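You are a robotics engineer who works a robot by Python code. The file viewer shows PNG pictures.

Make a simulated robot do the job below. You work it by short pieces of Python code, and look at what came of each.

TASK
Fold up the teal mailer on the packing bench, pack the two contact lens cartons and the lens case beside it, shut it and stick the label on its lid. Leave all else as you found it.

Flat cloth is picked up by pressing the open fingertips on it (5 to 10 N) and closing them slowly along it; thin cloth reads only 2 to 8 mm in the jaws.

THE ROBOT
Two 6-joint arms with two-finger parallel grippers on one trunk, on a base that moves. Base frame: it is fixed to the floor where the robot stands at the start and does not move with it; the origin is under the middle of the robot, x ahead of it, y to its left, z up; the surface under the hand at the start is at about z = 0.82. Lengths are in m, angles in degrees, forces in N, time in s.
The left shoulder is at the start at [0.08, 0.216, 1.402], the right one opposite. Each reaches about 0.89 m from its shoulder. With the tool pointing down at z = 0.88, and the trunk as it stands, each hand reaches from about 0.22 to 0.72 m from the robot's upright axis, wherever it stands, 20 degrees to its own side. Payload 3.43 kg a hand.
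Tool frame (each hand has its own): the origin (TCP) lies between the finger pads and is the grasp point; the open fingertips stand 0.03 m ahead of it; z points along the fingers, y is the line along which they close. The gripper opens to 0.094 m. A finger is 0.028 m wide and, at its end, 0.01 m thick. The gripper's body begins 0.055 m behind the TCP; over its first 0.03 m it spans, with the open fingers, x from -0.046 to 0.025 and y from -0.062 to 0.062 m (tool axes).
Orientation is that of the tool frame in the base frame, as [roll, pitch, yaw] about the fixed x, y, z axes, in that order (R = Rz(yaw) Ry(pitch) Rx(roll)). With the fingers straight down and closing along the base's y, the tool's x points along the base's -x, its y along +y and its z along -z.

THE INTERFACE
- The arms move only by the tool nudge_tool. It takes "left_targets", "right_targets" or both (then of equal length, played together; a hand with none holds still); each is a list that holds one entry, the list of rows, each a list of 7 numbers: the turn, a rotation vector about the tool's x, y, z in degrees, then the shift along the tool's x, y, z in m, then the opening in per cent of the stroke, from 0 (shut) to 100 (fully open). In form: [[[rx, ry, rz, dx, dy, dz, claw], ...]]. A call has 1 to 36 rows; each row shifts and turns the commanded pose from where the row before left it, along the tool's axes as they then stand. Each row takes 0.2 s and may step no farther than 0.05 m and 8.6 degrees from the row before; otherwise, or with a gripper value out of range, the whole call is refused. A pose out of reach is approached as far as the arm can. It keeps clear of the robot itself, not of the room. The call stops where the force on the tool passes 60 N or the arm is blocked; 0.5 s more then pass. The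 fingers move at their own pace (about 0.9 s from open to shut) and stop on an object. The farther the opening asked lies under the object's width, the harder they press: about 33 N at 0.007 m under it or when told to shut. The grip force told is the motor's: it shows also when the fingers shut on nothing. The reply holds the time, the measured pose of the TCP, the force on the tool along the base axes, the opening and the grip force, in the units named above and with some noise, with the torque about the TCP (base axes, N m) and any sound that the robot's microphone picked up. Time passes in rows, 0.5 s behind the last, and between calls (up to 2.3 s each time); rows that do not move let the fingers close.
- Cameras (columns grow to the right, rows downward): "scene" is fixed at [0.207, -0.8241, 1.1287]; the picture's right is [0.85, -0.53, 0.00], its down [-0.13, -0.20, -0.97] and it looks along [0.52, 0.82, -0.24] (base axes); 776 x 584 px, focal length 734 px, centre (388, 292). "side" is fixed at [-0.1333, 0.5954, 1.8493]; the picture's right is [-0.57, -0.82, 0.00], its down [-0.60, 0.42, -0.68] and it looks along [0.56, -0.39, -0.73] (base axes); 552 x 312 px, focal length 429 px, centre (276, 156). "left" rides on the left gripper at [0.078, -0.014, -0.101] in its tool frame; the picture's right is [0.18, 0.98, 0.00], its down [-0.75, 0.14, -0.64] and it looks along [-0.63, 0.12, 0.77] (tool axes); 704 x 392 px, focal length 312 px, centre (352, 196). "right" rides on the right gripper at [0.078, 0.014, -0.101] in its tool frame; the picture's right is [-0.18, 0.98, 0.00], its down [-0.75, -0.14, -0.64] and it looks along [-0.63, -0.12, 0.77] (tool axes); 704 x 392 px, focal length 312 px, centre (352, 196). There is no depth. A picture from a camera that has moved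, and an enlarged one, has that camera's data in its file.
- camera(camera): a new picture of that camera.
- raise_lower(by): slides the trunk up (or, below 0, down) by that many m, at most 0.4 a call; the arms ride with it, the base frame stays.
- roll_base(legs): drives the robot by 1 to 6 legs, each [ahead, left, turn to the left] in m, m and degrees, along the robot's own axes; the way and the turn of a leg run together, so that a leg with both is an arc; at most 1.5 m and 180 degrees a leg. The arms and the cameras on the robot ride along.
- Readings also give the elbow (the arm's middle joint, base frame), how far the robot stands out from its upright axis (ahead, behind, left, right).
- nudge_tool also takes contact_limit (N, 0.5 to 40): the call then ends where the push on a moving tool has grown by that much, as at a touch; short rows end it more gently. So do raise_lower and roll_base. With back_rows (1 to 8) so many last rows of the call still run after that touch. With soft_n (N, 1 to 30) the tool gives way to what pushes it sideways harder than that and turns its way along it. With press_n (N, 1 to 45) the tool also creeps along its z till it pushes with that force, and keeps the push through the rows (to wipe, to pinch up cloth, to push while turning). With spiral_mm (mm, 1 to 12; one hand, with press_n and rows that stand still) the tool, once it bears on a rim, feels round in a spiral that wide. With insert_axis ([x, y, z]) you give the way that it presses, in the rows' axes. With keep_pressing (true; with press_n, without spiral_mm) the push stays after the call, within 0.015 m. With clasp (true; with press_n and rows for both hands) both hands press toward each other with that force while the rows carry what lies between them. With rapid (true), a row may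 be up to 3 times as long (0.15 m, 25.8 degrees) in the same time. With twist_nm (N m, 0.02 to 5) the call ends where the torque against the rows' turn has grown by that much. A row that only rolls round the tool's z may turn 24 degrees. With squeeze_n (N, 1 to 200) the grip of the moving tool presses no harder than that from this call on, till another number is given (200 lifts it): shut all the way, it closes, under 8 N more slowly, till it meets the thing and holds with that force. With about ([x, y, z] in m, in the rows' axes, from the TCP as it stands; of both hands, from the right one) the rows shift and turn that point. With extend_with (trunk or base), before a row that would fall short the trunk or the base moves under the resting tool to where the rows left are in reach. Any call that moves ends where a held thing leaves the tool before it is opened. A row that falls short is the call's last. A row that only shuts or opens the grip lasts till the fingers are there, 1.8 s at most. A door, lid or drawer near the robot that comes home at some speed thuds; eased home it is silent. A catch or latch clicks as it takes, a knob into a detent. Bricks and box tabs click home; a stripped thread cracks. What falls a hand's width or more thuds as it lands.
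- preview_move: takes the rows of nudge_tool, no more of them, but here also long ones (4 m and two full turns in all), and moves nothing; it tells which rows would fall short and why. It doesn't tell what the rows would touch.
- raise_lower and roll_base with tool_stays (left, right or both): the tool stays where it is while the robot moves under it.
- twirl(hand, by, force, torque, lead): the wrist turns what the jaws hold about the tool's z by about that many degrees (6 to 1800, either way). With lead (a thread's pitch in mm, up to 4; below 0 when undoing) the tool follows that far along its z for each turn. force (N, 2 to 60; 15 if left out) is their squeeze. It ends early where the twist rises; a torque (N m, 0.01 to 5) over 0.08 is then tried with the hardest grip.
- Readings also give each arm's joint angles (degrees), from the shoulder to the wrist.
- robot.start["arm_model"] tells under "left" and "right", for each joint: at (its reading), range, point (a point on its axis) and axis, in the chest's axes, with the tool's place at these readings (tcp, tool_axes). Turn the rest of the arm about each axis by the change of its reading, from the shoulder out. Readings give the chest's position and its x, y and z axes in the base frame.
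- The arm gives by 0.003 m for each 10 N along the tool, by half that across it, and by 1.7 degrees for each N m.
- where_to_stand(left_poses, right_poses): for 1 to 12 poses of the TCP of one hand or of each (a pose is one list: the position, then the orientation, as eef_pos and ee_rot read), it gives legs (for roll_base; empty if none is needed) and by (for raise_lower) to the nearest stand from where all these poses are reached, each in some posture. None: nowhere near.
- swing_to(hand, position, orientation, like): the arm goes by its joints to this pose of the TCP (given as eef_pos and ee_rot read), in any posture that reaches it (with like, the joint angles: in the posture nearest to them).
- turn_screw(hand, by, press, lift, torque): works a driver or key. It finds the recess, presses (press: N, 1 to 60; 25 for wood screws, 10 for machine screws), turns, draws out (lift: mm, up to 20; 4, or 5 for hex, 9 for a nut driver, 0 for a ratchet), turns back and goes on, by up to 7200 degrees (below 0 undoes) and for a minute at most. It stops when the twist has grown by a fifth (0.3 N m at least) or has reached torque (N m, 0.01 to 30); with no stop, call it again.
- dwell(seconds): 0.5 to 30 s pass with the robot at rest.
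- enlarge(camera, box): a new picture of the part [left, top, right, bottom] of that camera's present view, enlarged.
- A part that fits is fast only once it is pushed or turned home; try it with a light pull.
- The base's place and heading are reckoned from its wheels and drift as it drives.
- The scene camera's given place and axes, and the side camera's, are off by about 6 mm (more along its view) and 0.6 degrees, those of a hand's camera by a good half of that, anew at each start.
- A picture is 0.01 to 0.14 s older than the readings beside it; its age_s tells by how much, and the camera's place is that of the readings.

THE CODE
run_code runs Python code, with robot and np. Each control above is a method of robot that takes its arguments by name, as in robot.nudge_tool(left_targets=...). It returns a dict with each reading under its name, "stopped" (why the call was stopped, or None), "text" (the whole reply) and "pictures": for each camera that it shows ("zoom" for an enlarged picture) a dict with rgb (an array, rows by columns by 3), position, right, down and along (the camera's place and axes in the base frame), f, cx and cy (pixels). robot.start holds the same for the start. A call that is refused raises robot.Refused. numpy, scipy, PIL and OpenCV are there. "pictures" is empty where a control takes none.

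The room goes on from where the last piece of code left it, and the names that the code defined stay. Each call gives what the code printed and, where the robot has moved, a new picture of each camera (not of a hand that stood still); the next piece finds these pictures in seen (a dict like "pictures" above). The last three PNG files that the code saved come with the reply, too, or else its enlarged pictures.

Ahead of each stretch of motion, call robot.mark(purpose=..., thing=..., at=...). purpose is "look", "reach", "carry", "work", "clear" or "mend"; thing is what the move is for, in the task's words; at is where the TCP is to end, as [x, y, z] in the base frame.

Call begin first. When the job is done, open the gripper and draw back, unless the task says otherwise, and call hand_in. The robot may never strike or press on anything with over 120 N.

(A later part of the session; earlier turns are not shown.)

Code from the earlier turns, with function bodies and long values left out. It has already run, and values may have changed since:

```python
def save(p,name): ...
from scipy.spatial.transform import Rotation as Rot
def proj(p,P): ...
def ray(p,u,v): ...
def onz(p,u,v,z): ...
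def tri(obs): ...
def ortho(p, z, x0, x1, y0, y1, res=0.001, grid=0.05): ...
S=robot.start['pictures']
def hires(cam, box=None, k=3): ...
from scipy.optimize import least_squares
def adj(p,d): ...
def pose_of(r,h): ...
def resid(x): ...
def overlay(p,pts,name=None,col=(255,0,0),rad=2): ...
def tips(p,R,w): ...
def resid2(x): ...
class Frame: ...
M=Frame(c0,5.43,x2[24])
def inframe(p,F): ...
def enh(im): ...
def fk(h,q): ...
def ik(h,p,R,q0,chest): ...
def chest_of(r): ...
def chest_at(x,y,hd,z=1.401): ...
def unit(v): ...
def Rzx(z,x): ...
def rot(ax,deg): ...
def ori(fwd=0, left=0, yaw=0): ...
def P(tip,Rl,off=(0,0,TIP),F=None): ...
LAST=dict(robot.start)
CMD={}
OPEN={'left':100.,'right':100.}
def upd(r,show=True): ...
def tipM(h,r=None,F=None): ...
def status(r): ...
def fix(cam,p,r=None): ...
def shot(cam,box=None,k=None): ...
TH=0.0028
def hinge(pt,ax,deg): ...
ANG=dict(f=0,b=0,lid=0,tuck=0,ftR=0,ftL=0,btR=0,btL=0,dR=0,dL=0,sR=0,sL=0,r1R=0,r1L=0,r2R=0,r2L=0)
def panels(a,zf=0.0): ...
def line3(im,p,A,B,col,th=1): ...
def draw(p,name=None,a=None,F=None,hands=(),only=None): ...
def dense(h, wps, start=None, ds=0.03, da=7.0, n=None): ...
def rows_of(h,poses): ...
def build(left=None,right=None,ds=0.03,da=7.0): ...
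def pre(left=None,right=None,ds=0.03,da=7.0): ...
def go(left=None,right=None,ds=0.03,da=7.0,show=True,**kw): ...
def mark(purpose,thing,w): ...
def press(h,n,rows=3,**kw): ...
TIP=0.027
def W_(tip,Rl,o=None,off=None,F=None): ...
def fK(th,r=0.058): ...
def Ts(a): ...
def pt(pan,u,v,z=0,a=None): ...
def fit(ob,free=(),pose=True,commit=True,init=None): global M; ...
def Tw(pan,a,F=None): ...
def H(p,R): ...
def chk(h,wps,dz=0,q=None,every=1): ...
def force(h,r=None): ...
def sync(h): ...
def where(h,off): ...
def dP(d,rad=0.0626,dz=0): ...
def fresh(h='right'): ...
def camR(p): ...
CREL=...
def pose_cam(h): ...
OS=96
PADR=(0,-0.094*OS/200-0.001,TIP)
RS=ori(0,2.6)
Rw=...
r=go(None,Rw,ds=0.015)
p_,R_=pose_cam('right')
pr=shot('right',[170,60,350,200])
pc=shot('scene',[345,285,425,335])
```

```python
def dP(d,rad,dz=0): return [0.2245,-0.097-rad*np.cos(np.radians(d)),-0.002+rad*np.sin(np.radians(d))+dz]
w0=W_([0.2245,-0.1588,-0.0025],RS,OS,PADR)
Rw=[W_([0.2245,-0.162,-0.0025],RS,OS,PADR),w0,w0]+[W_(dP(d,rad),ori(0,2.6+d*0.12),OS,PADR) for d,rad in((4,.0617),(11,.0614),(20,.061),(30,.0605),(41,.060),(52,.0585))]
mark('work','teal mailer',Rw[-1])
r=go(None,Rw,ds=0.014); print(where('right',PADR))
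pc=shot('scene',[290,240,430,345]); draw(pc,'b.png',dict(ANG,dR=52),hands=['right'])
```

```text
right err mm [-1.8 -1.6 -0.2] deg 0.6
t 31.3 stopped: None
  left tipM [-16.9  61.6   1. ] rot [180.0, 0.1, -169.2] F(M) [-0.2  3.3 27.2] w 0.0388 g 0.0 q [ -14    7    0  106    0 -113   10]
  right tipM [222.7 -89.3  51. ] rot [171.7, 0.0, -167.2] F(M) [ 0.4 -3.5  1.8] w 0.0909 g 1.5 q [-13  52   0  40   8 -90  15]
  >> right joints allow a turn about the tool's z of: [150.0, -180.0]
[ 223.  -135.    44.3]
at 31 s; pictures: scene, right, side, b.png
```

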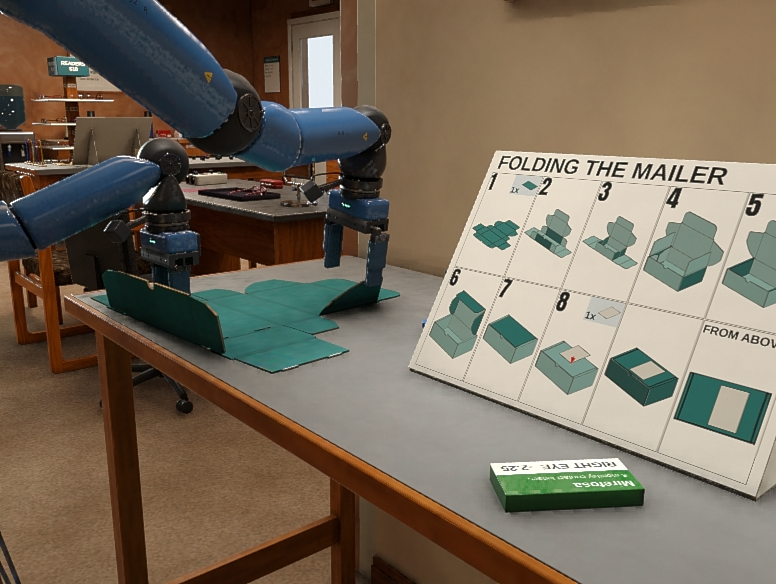

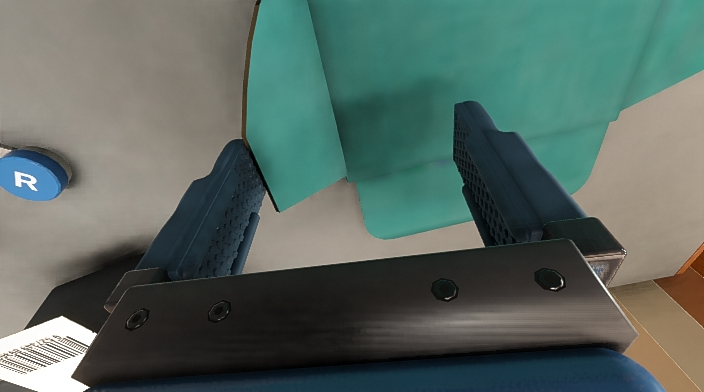

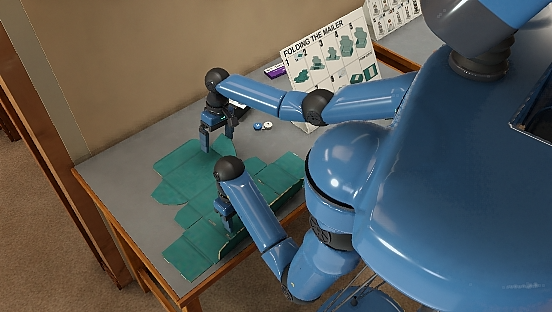

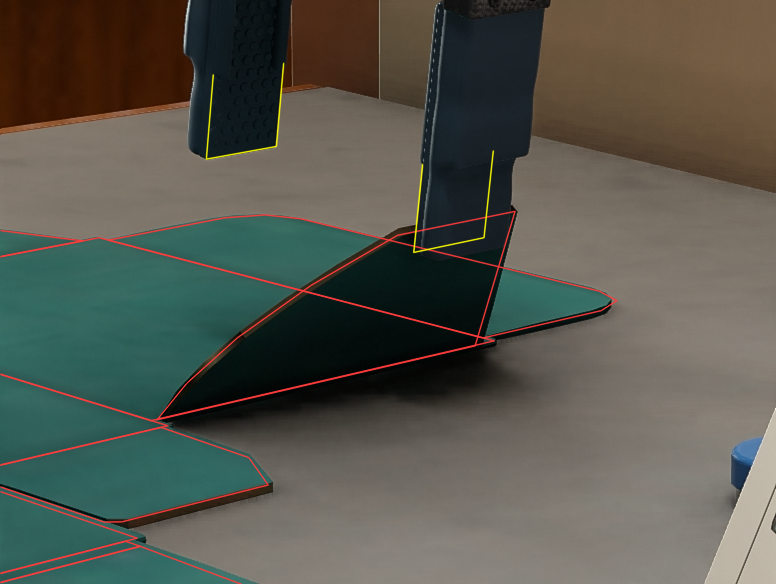

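```python
fit([(pc,'btR',(.1255,-.169,0),(273,483)),(pc,'dR',(.248,-.1625,-TH),(517,212)),(pc,'dR',(.202,-.1625,0),(397,229)),(pc,'lid',(.277,-.097,0),(492,337)),(pc,'sR',(.0698,-.183,0),(145,536))],free=['dR'],init=dict(dR=53),commit=False)
hp=M.w([-0.017,0.0615,0]); Rz=rot([0,0,1],0.55); M=Frame((hp+Rz@(M.o-hp))[:2],M.yaw+0.55,M.o[2])
def pad(o,s=-1): return (0,s*(0.094*o/200+0.0005),TIP)
UD=0.2235; DA=76
a0=dict(ANG,dR=DA)
fin=pt('dR',UD,-0.097-0.026,-TH,a0); print(fin)
Rw=[W_([UD,-0.126,0.044],ori(0,11),96,pad(96)),W_([UD,-0.115,0.038],ori(0,13),96,pad(96)),W_([UD,-0.107,0.028],ori(0,14),90,pad(92)),
    W_(fin,ori(0,14),65,pad(74)),W_(fin,ori(0,14),40,pad(52)),W_(fin,ori(0,14),18,pad(28)),W_(fin,ori(0,14),5,pad(10)),W_(fin,ori(0,14),0,pad(2)),W_(fin,ori(0,14),0,pad(2))]
mark('reach','teal mailer',Rw[-1])
r=go(None,Rw,ds=0.014)
pc=shot('scene',[290,240,430,345]); draw(pc,'b.png',a0,hands=['right'])
pr=shot('right',[180,0,520,250]); draw(pr,'a.png',a0)
```

```text
pose [0.5354 0.2407 0.8253] 13.17 shift [ 0.8 -0.4  0. ] {'dR': 53.2}
res mm [ 0.1 -0.2  0.1  0.  -0.3  0.1  0.   0.3  0.  -0.1]
[ 0.2235     -0.10464838  0.023489  ]
right err mm [ 0.5  1.2 -0.2] deg 0.4
t 33.3 stopped: None
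  left tipM [-20.2  62.8   0.3] rot [180.0, -0.1, -169.3] F(M) [-4.4  0.4 26.3] w 0.039 g 0.0 q [ -14    7    0  106    0 -113   10]
  right tipM [ 224.  -102.    23.7] rot [165.9, 0.2, -166.6] F(M) [0.6 3.4 1.1] w 0.0075 g 12.6 q [-10  51   0  36  14 -84  10]
  >> right joints allow a turn about the tool's z of: [160.0, -180.0]
at 33 s; pictures: scene, right, side, b.png, a.png
```

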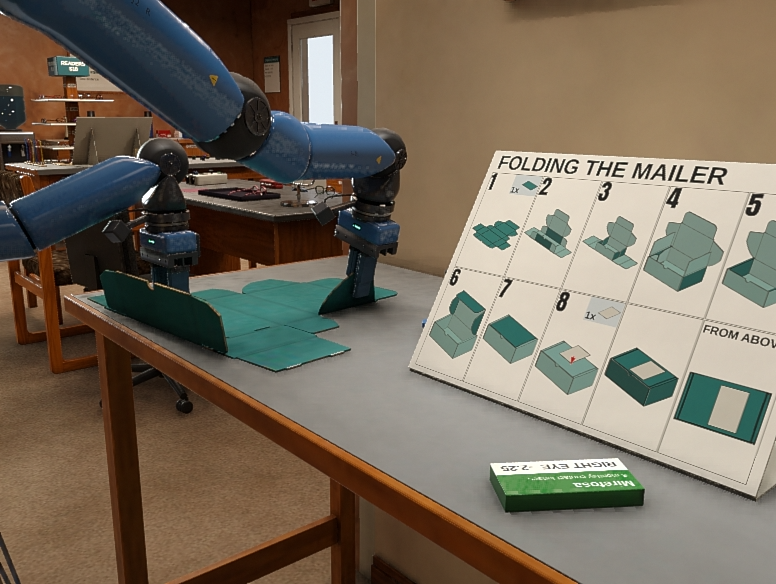

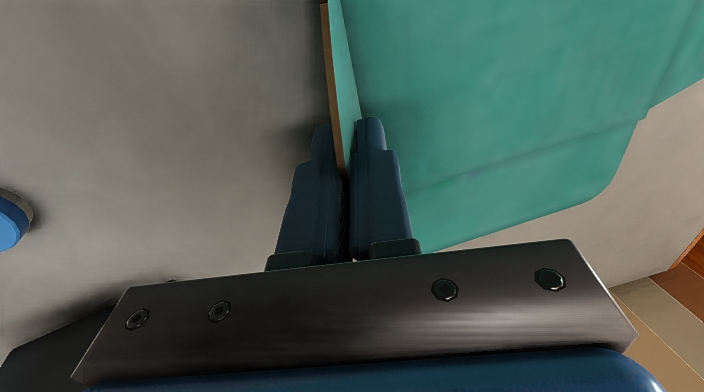

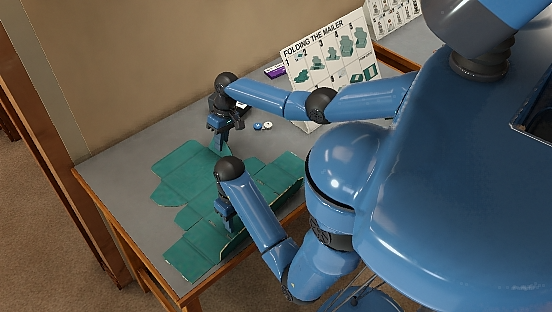

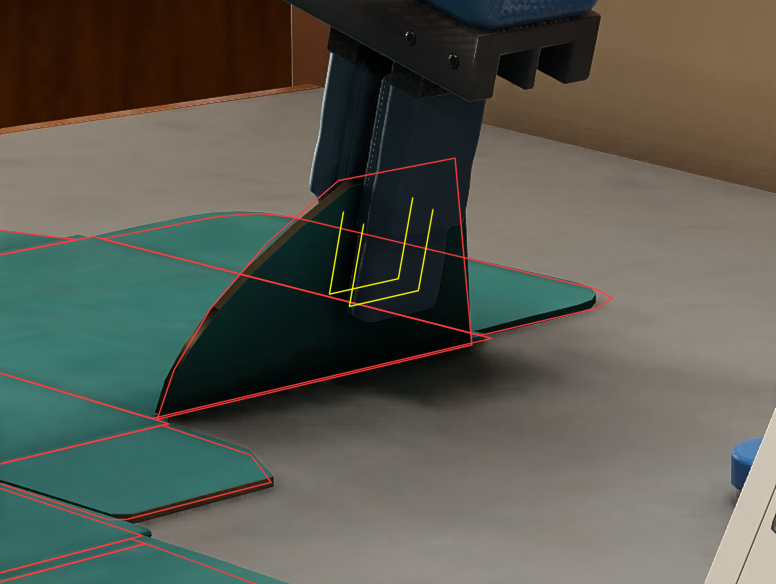

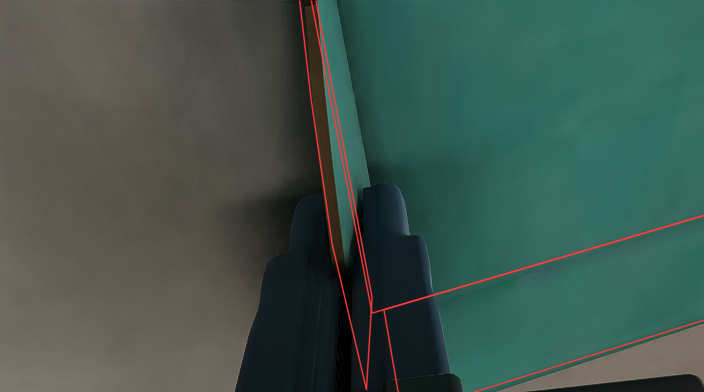

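```python
r=upd(robot.dwell(seconds=0.5))
pc=shot('scene',[85,260,420,385],4); save(pc,'a.png')
ps=shot('side',[140,125,320,290],5); save(ps,'b.png')
pl=shot('left',[0,0,704,320],2); save(pl,'c.png')
```

```text
t 33.8 stopped: None
  left tipM [-20.2  62.7   0.3] rot [180.0, -0.1, -169.3] F(M) [-2.4  1.4 27.7] w 0.039 g 0.1 q [ -14    7    0  106    0 -113   10]
  right tipM [ 224.  -102.2   23.7] rot [165.9, 0.2, -166.6] F(M) [0.2 2.4 1.2] w 0.0075 g 12.3 q [-10  51   0  36  14 -84  10]
at 34 s; pictures: scene, side, a.png, b.png, c.png
```

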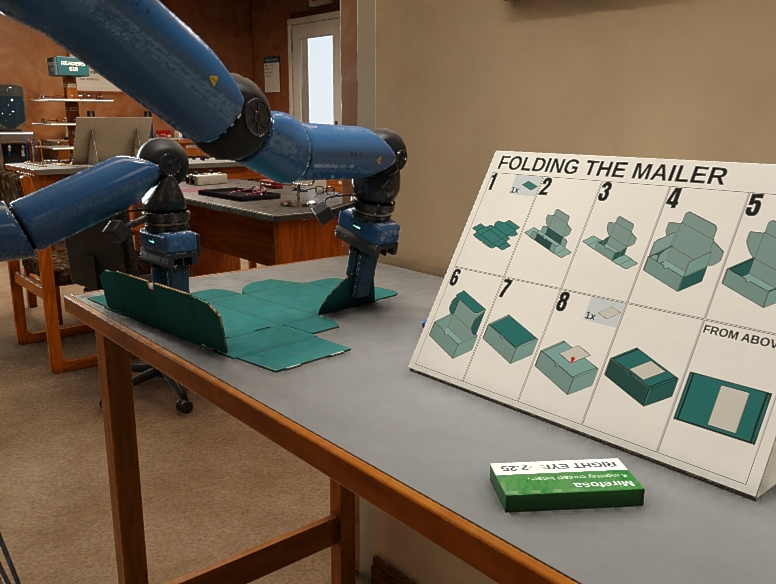

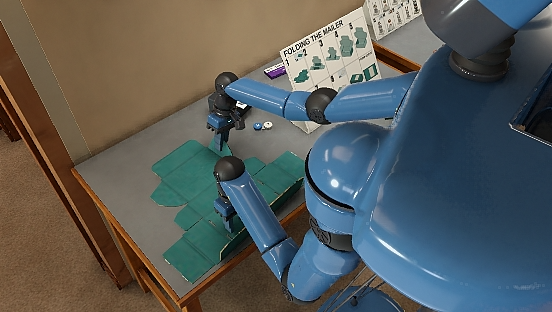

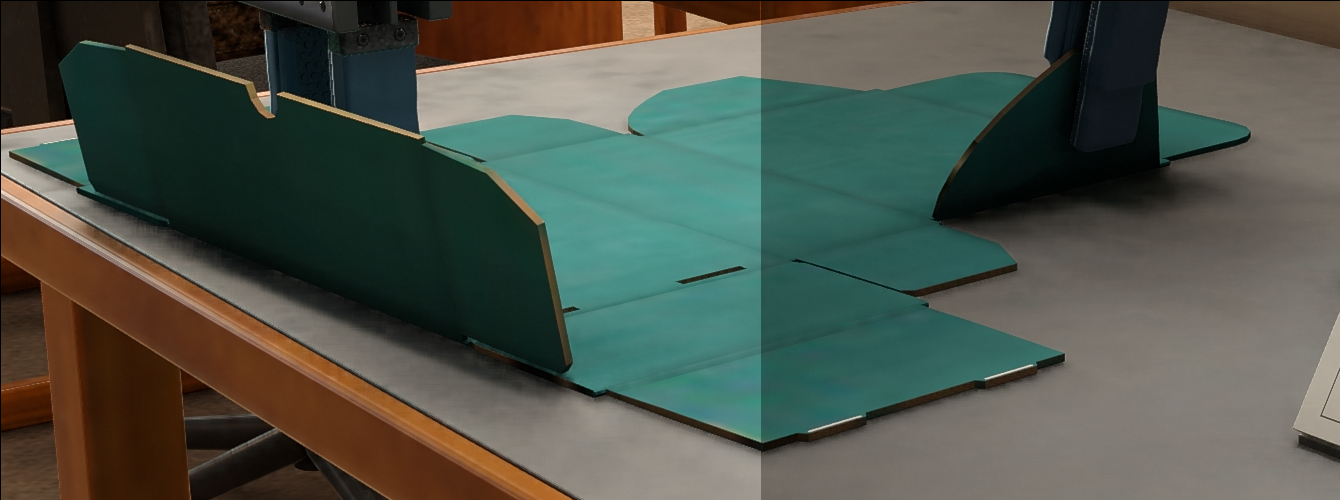

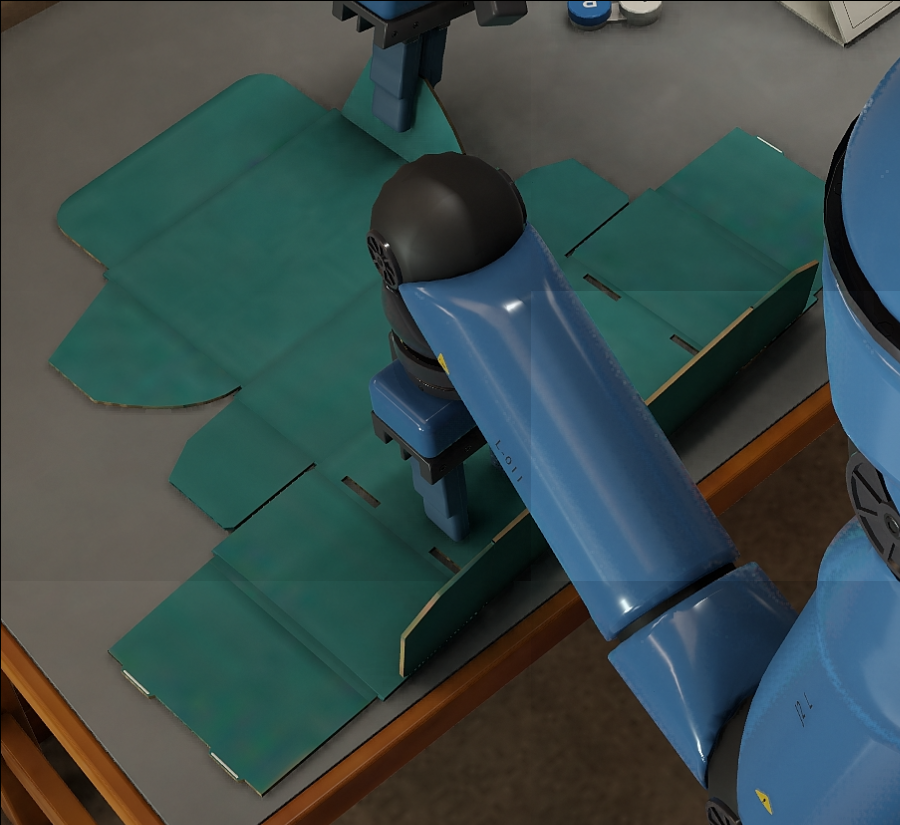

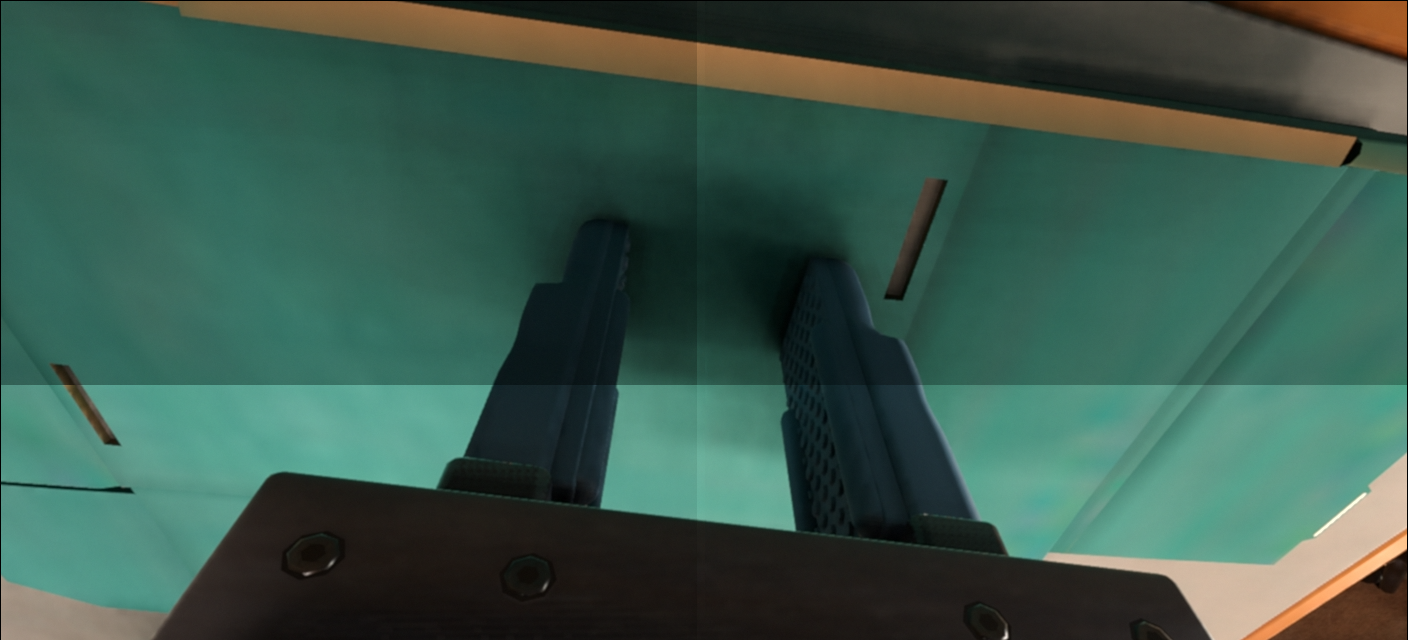

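```python
fit([(pc,'r2R',(-.063,-.262,0),(762,443)),(pc,'r2R',(.063,-.262,0),(1064,355)),(pc,'r2L',(-.063,.262,0),(10,151)),(pc,'dL',(.248,.1625,0),(742,76)),(pc,'btR',(.1255,-.169,0),(1017,264)),
(pc,'ftR',(-.1255,-.169,-TH),(538,226)),(pc,'f',(-.143,-.1045,-TH),(418,139)),(pc,'f',(-.143,.1045,-TH),(125,46)),(pc,'dR',(.202,-.1625,0),(1066,53)),
(pl,'base',(.051,-.099,0),(120,445)),(pl,'base',(-.022,.099,0),(884,299)),(pl,'r2L',(.063,.262,0),(1274,564)),(pl,'f',(-.143,.1045,-TH),(1358,138)),
(ps,'r2L',(.063,.262,0),(108,651)),(ps,'r2L',(-.063,.262,0),(261,794)),(ps,'r2R',(.063,-.262,0),(738,127)),(ps,'dL',(.248,.1625,0),(49,360)),(ps,'lid',(.277,-.097,0),(335,108))],free=['f','dR'],init=dict(dR=70))
status(LAST)
pr=shot('right',[290,60,420,210]); draw(pr,'a.png'); save(pr,'b.png')
```

```text
pose [0.5347 0.2424 0.8253] 14.11 shift [-0.2  1.2  0. ] {'f': 80.8, 'dR': 72.0}
res mm [-0.3  0.7 -0.5  0.1 -0.2  0.3 -0.7  0.2 -0.6 -0.  -0.3  0.3 -0.3  1.1 -0.3  1.2  0.4 -0.6 -1.4  1.3 -1.2  1.1 -2.3  1.5 -1.1  0.9  0.1  0.1  0.7  0.6 -0.6
  1.  -1.   0.9  0.1  0.7]
t 33.8 stopped: None
  left tipM [-18.9  61.9   0.3] rot [180.0, -0.1, -169.3] F(M) [-2.3  1.4 27.7] w 0.039 g 0.1 q [ -14    7    0  106    0 -113   10]
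  right tipM [ 222.2 -107.7   23.7] rot [165.9, 0.2, -166.6] F(M) [0.3 2.4 1.2] w 0.0075 g 12.3 q [-10  51   0  36  14 -84  10]
at 34 s; pictures: a.png, b.png
```

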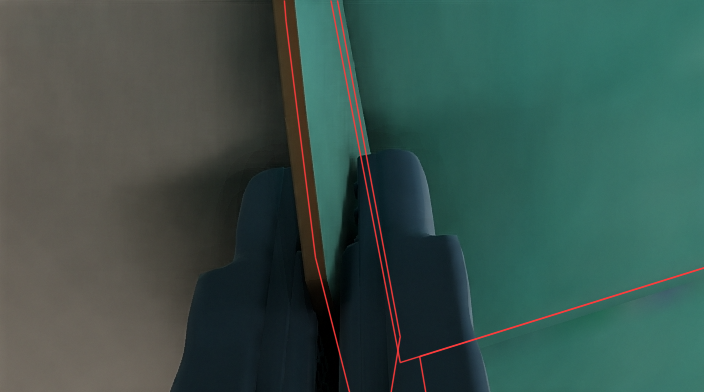

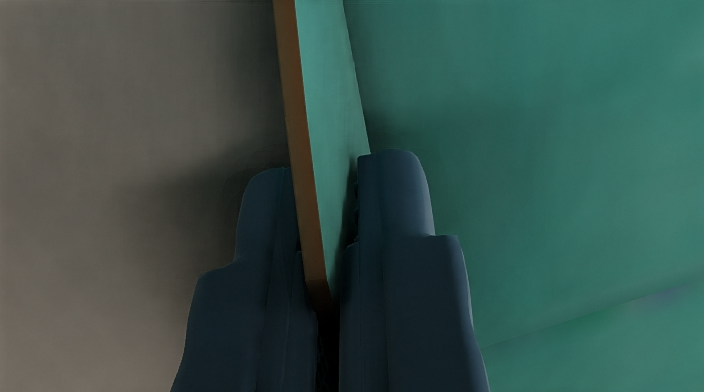

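```python
sync('right'); a0=dict(ANG,dR=76)
fin=pt('dR',0.2222,-0.097-0.025,-TH/2,a0); print(fin)
w=W_(fin,ori(0,14),0); mark('reach','teal mailer',w)
r=go(None,[(w[0],w[1],9),(w[0],w[1],9),w,w,w,w],ds=0.005)
pr=shot('right',[290,60,420,210]); save(pr,'b.png')
```

```text
[ 0.2222     -0.10304805  0.02285739]
right err mm [-1.5 -0.3 -0.2] deg 0.4
t 35.7 stopped: None
  left tipM [-18.9  61.9   0.3] rot [180.0, -0.1, -169.3] F(M) [-4.   0.8 27.8] w 0.039 g 0.1 q [ -14    7    0  106    0 -113   10]
  right tipM [ 220.6 -103.5   22.7] rot [166.2, -0.3, -165.9] F(M) [-0.1  2.9  1.8] w 0.0066 g 32.5 q [-10  53   0  33  14 -83  10]
  >> right joints allow a turn about the tool's z of: [160.0, -180.0]
at 36 s; pictures: scene, right, side, b.png
```

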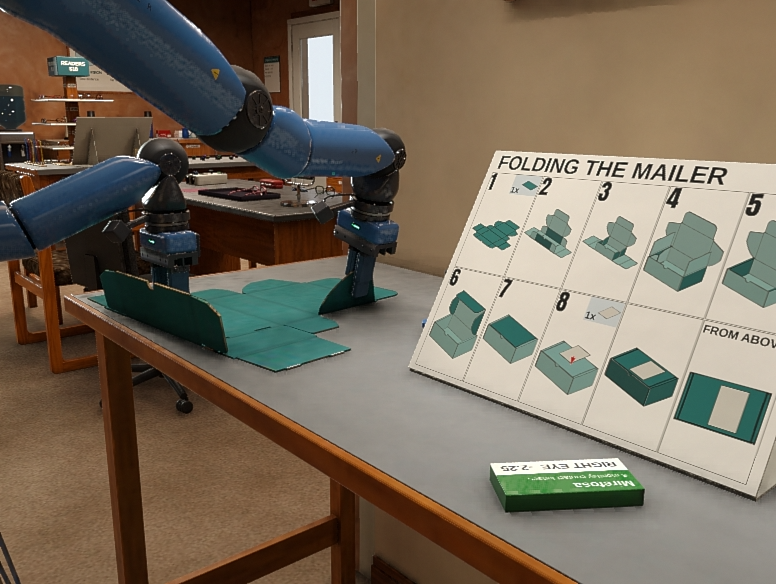

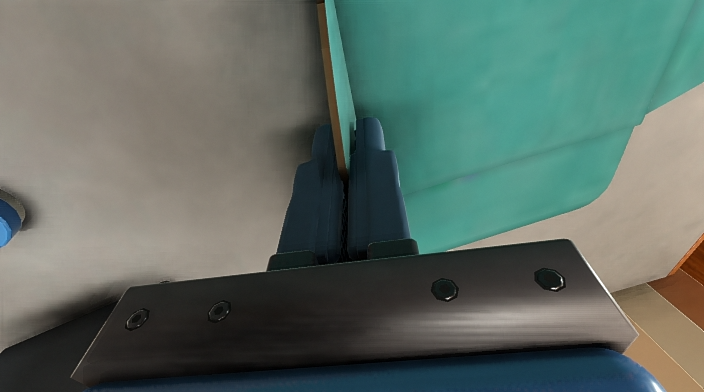

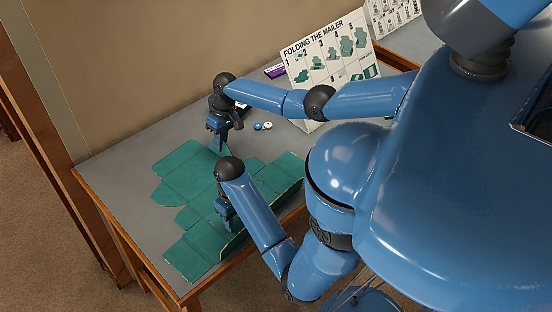

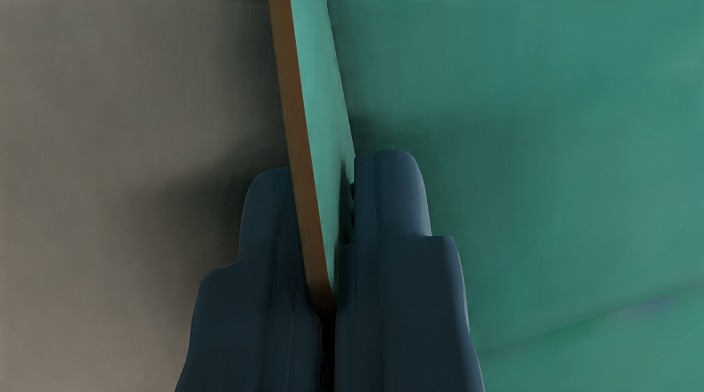

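```python
ANG['dR']=76; a0=dict(ANG)
G=np.linalg.inv(Tw('dR',a0))@H(*CMD['right'])
def handle(b,l):
    T=Tw('dR',dict(a0,b=b,lid=l))@G; return (T[:3,3],T[:3,:3],0)
Rw=[handle(b,l) for b,l in[(6,-4),(14,-11),(22,-19),(30,-27),(38,-34),(46,-40)]]
mark('work','teal mailer',Rw[-1])
r=go(None,Rw,ds=0.013); print(r['right_ft_torque'])
pc=shot('scene',[85,190,420,385],3); draw(pc,'a.png',dict(a0,b=46,lid=-40))
```

```text
right err mm [-1.  -0.7 -1.8] deg 1.1
t 37.5 stopped: None
  left tipM [-18.1  59.5  -0. ] rot [-179.4, -0.2, -169.9] F(M) [-5.3  0.5 28.9] w 0.039 g 0.1 q [ -14    7    0  106    1 -113   10]
  right tipM [ 195.7 -104.    82.7] rot [166.6, 6.6, -165.2] F(M) [-2.2  2.  -9.6] w 0.0066 g 32.8 q [-12  40   0  68  12 -99  14]
  >> right joints allow a turn about the tool's z of: [150.0, -180.0]
[0.1, -0.64, 0.26]
at 38 s; pictures: scene, right, side, a.png
```

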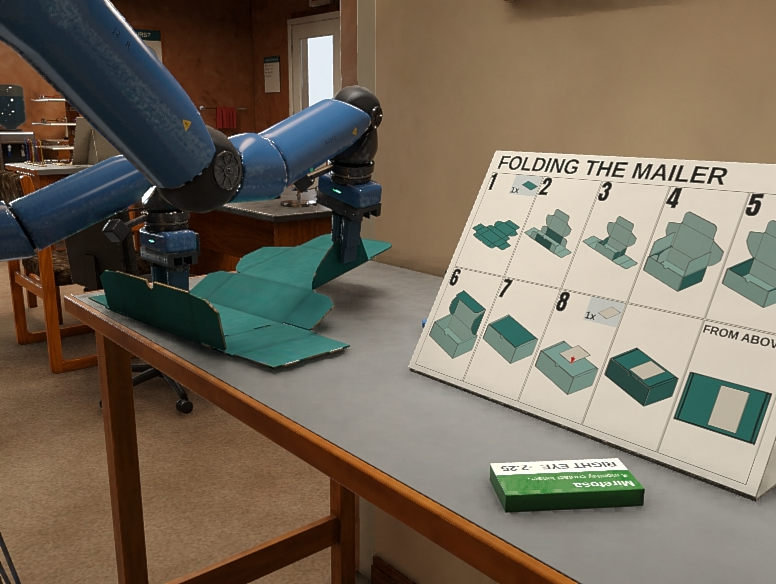

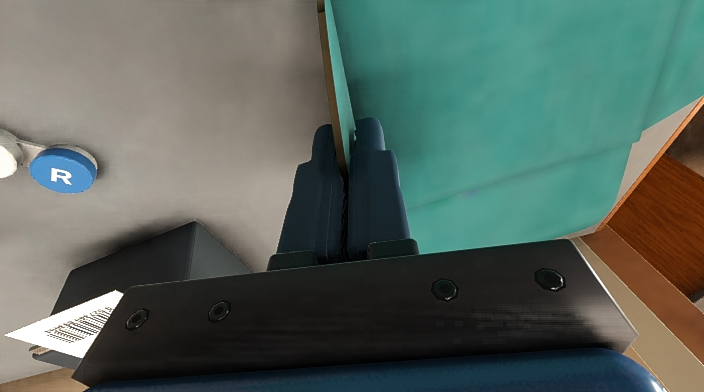

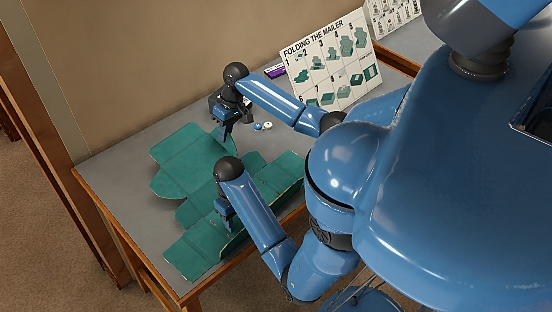

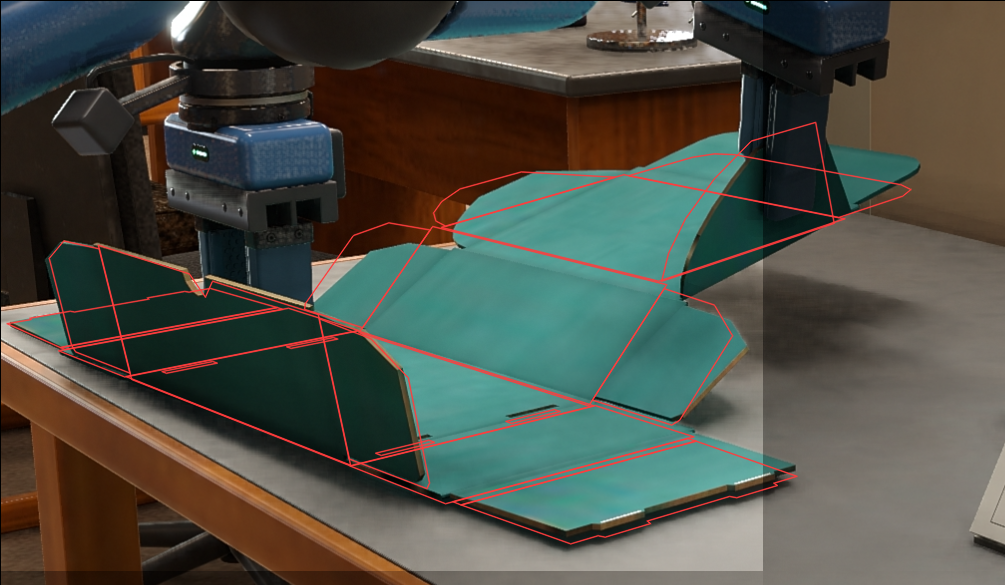

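```python
pc=shot('scene',[180,220,410,380],5); save(pc,'a.png')
ps=shot('side',[140,105,320,290],5); save(ps,'b.png')
```

```text
at 38 s; pictures: a.png, b.png
```

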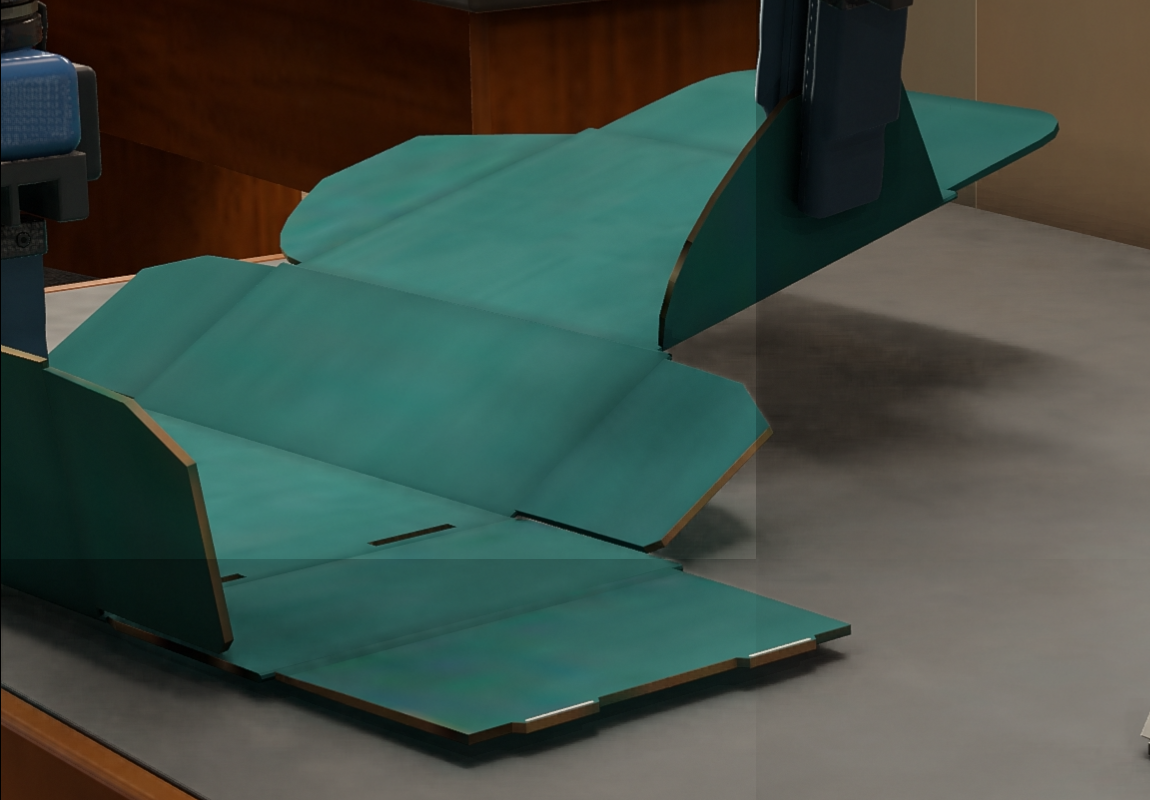

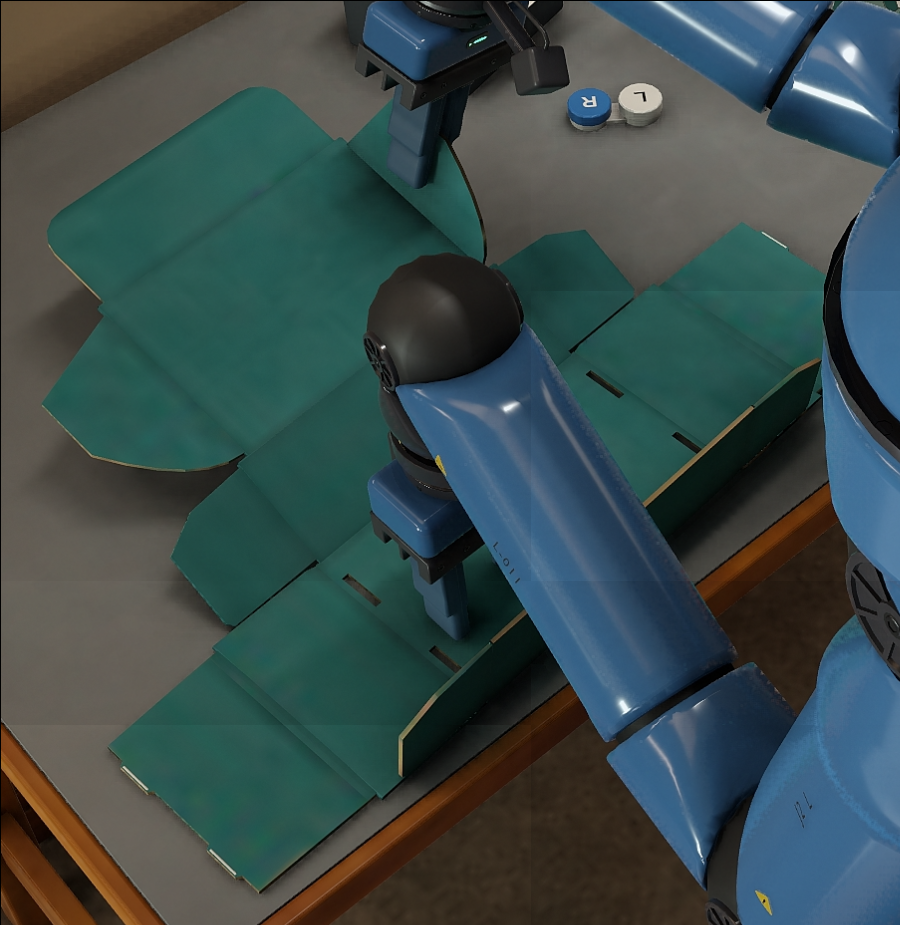

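```python
F_,a_=fit([(pc,'btR',(.1255,-.169,0),(766,427)),(pc,'btR',(.139,-.145,0),(743,383)),(pc,'btL',(.139,.145,0),(206,257)),(pc,'btL',(.1255,.169,0),(139,270)),(pc,'dL',(.248,.1625,0),(417,136)),(pc,'lid',(.277,-.097,0),(955,194)),(pc,'lid',(.277,.097,0),(591,128)),(pc,'dR',(.202,-.1625,0),(782,101)),
(ps,'r2L',(.063,.262,0),(109,747)),(ps,'r2L',(-.063,.262,0),(261,891)),(ps,'dL',(.248,.1625,0),(43,402)),(ps,'lid',(.277,-.097,0),(339,139)),(ps,'lid',(.277,.097,0),(99,305)),(ps,'btL',(.1255,.169,0),(171,558)),(ps,'btR',(.1255,-.169,0),(585,230)),(ps,'base',(.051,.1037,0),(343,579))],free=['b','lid','dR'],init=dict(b=34,lid=-15),commit=False)
Gn=np.linalg.inv(Tw('dR',a_,F_))@H(*pose_of(LAST,'right'))
print(np.round(G,3)); print(np.round(Gn,3)); print(np.degrees(Rot.from_matrix(Gn[:3,:3]@G[:3,:3].T).as_rotvec()))
```

```text
pose [0.536  0.2413 0.8253] 13.91 shift [ 1.  -1.4  0. ] {'b': 34.2, 'lid': -20.9, 'dR': 77.3}
res mm [ 1.6  2.3  0.9  1.9 -0.5 -3.2  0.7 -2.3  0.1 -1.9 -0.2  1.3 -1.8 -0.8 -0.2  0.4 -0.3  0.   0.3  0.1 -0.9  0.1  1.7  0.6  0.4  1.4  0.6 -1.9 -0.4  1.3 -0.9
 -0.8]
[[-1.     0.    -0.     0.222]
 [-0.    -0.     1.    -0.149]
 [-0.     1.     0.    -0.001]
 [ 0.     0.     0.     1.   ]]
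[[-0.993  0.012 -0.117  0.219]
 [-0.117 -0.014  0.993 -0.151]
 [ 0.011  1.     0.016 -0.001]
 [ 0.     0.     0.     1.   ]]
[0.86453471 0.65660433 6.74130442]
at 38 s; pictures: none, as the robot has not moved
```

```python
ob=[(pc,'btR',(.1255,-.169,0),(766,427)),(pc,'btR',(.139,-.145,0),(743,383)),(pc,'btL',(.139,.145,0),(206,257)),(pc,'btL',(.1255,.169,0),(139,270)),(pc,'dL',(.248,.1625,0),(417,136)),(pc,'lid',(.277,-.097,0),(955,194)),(pc,'lid',(.277,.097,0),(591,128)),(pc,'dR',(.202,-.1625,0),(782,101)),
(pc,'base',(.022,-.099,0),(368,543)),(pc,'base',(.051,-.1037,0),(456,526)),
(ps,'dL',(.248,.1625,0),(43,402)),(ps,'lid',(.277,-.097,0),(339,139)),(ps,'lid',(.277,.097,0),(99,305)),(ps,'btL',(.1255,.169,0),(171,558)),(ps,'btR',(.1255,-.169,0),(585,230)),(ps,'base',(.051,.1037,0),(343,579)),(ps,'base',(.051,-.099,0),(586,374))]
def mdl(x):
    F=Frame(M.o[:2]+x[:2],M.yaw+x[2],M.o[2]); a=dict(ANG,b=x[5],lid=x[6],dR=x[7])
    B=H(F.o,F.R)@hinge([0,.1075,-TH],[-1,0,0],x[3])@hinge([-.069,0,-TH],[0,-1,0],x[4]); return F,a,B
def res(x):
    F,a,B=mdl(x); T=Ts(a); out=[]
    for p,pan,(u,v,z),uv in ob:
        X=(B@T[pan]@[u,v,z,1])[:3]; out+=list((proj(p,X)[0]-uv)*((X-p['position'])@p['along'])/p['f']*1000)
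    return np.r_[out,x[3]*.2,x[4]*.5]
s=least_squares(res,[0,0,0,1,0,34,-20,76],x_scale=[.001,.001,1,1,1,1,1,1]); print(np.round(s.x,4),np.round(s.fun,1))
F_,a_,B=mdl(s.x); M=F_
Gn=np.linalg.inv(B@Ts(a_)['dR'])@H(*pose_of(LAST,'right')); print(np.round(Gn,4),np.degrees(Rot.from_matrix(Gn[:3,:3]@G[:3,:3].T).as_rotvec()))
a0=dict(ANG,dR=a_['dR'])
def handle(b,l,slip=0):
    T=Tw('dR',dict(a0,b=b,lid=l))@Gn@hinge([0,0,-0.006],[0,1,0],slip); return (T[:3,3],T[:3,:3],0)
def pitch(R): z=M.R.T@R[:,2]; return round(np.degrees(np.arctan2(z[0],-z[2])),1)
print(pitch(handle(34,-20)[1]),pitch(handle(34,-20,10)[1]))
# holder: roll about the front edge of its tips
pl_,Rl_=pose_of(LAST,'left'); piv=pl_+Rl_@np.array([0.012,0,TIP])
def loaded(p,R,F): f=R.T@np.asarray(F,float); return p-R@(f*np.array([0.0002,0.0002,0.00042]))
def holdpose(t,Fz=30):
    Rr=rot(Rl_[:,1],-t); R=Rr@Rl_; p=piv+Rr@(pl_-piv); return (loaded(p,R,[0,0,Fz]),R,OPEN['left'])
print(pitch(holdpose(25)[1]))
sync('left'); sync('right'); print(M.l(CMD['left'][0]),M.l(holdpose(0)[0]))
path=[(40,-16,0),(50,-14,0),(60,-16,0),(70,-19,0),(80,-20,8),(90,-20,16),(100,-20,23),(110,-20,29),(120,-20,33),(133,-20,36)]
hw=[handle(*x) for x in path]; print([pitch(w[1]) for w in hw])
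pre([holdpose(t) for t in(5,10,15,20,25)],None); pre(None,hw); chk('right',hw)
```

```text
[ -0.0004  -0.0013  -0.4469   0.7971   0.4072  30.7518 -17.2526  75.2595] [ 0.8  0.1  0.4  0.5  0.3 -0.8  1.3 -0.1  0.7 -0.  -0.6 -0.5 -1.6 -0.1  0.  -0.  -0.6 -0.1  0.3 -0.1 -1.1  1.1  1.6 -0.5  0.2  1.8  0.4 -0.8 -0.   0.2 -0.2
 -0.5 -0.2  0.2  0.2  0.2]
[[-0.9918  0.0139 -0.1274  0.2195]
 [-0.1273  0.007   0.9918 -0.1493]
 [ 0.0147  0.9999 -0.0052 -0.0002]
 [ 0.      0.      0.      1.    ]] [-0.35072401  0.82325228  7.31737153]
6.4 -3.9
24.7
[-0.01670418  0.06070211  0.01480475] [-0.01782122  0.06076525  0.01438044]
[np.float64(16.4), np.float64(28.4), np.float64(36.4), np.float64(43.4), np.float64(44.2), np.float64(46.0), np.float64(48.8), np.float64(52.7), np.float64(58.7), np.float64(68.7)]
5 rows: every row is in reach
14 rows: every row is in reach
   0 [-13  31   0  85  10 -97  13] 0.0 elb [ 0.42 -0.02  1.03] wr [0.69 0.11 1.14]
   1 [-14  22   0 100   7 -91  13] 0.0 elb [ 0.37 -0.04  1.  ] wr [0.62 0.1  1.14]
   2 [-16  15   0 110   4 -86  13] 0.0 elb [ 0.34 -0.06  0.99] wr [0.58 0.09 1.14]
   3 [-18   9   0 117   1 -81  13] 0.0 elb [ 0.3  -0.07  0.97] wr [0.54 0.08 1.13]
   4 [-20   5   0 122  -1 -81  12] 0.0 elb [ 0.28 -0.08  0.97] wr [0.51 0.07 1.13]
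   5 [-22   0   0 126  -4 -80  12] 0.0 elb [ 0.26 -0.1   0.96] wr [0.48 0.07 1.12]
   6 [-26  -5   0 130  -8 -75  13] 0.0 elb [ 0.23 -0.12  0.96] wr [0.44 0.06 1.11]
   7 [-30 -12   0 132 -14 -68  16] 0.0 elb [ 0.2  -0.15  0.96] wr [0.41 0.05 1.09]
   8 [-35 -19   0 131 -23 -57  23] 0.0 elb [ 0.17 -0.19  0.97] wr [0.37 0.05 1.06]
   9 [-43 -26   0 125 -46 -44  44] 0.0 elb [ 0.16 -0.23  0.98] wr [0.33 0.04 1.  ]
at 38 s; pictures: scene, side
```

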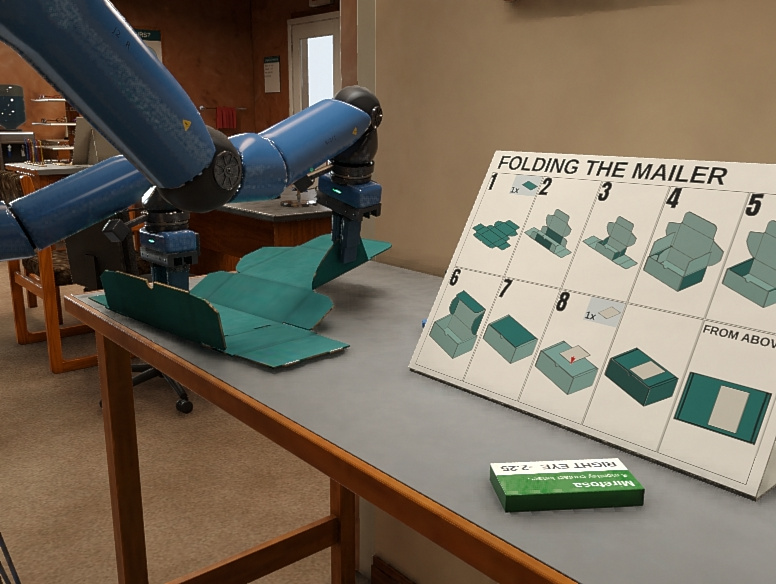

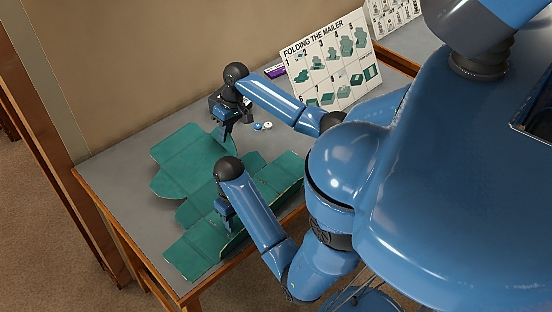

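```python
CMD['right']=(Rw[-1][0],Rw[-1][1])
hw=[handle(*x) for x in[(33,-15,0),(38,-13,0),(44,-13,0),(50,-13,0),(56,-13,0)]]
Lw=[holdpose(t,32) for t in(5,11,17,23,28)]
mark('work','teal mailer',hw[-1])
r=go(Lw,hw,ds=0.02,da=8); print(r['right_ft_torque'])
pc=shot('scene',[85,150,420,385],3); draw(pc,'a.png',dict(a0,b=56,lid=-13))
```

```text
left err mm [-3.6  0.4 13.4] deg 0.7
right err mm [ 0.4 -1.9 -0.1] deg 0.8
t 39.0 stopped: None
  left tipM [-20.   61.    7.1] rot [180.0, 27.8, -170.3] F(M) [-8.3  1.6 27.4] w 0.039 g 0.0 q [-18 -11   0 121  -6 -83  12]
  right tipM [ 147.3 -104.7  128.1] rot [167.0, 36.2, -165.1] F(M) [ 1.7 -1.1 -6. ] w 0.0065 g 33.0 q [-16  16   0 108   4 -87  12]
  >> left joints allow a turn about the tool's z of: [180.0, -160.0] | right joints allow a turn about the tool's z of: [160.0, -180.0]
[-0.02, -0.36, 0.04]
at 39 s; pictures: scene, right, left, side, a.png
```

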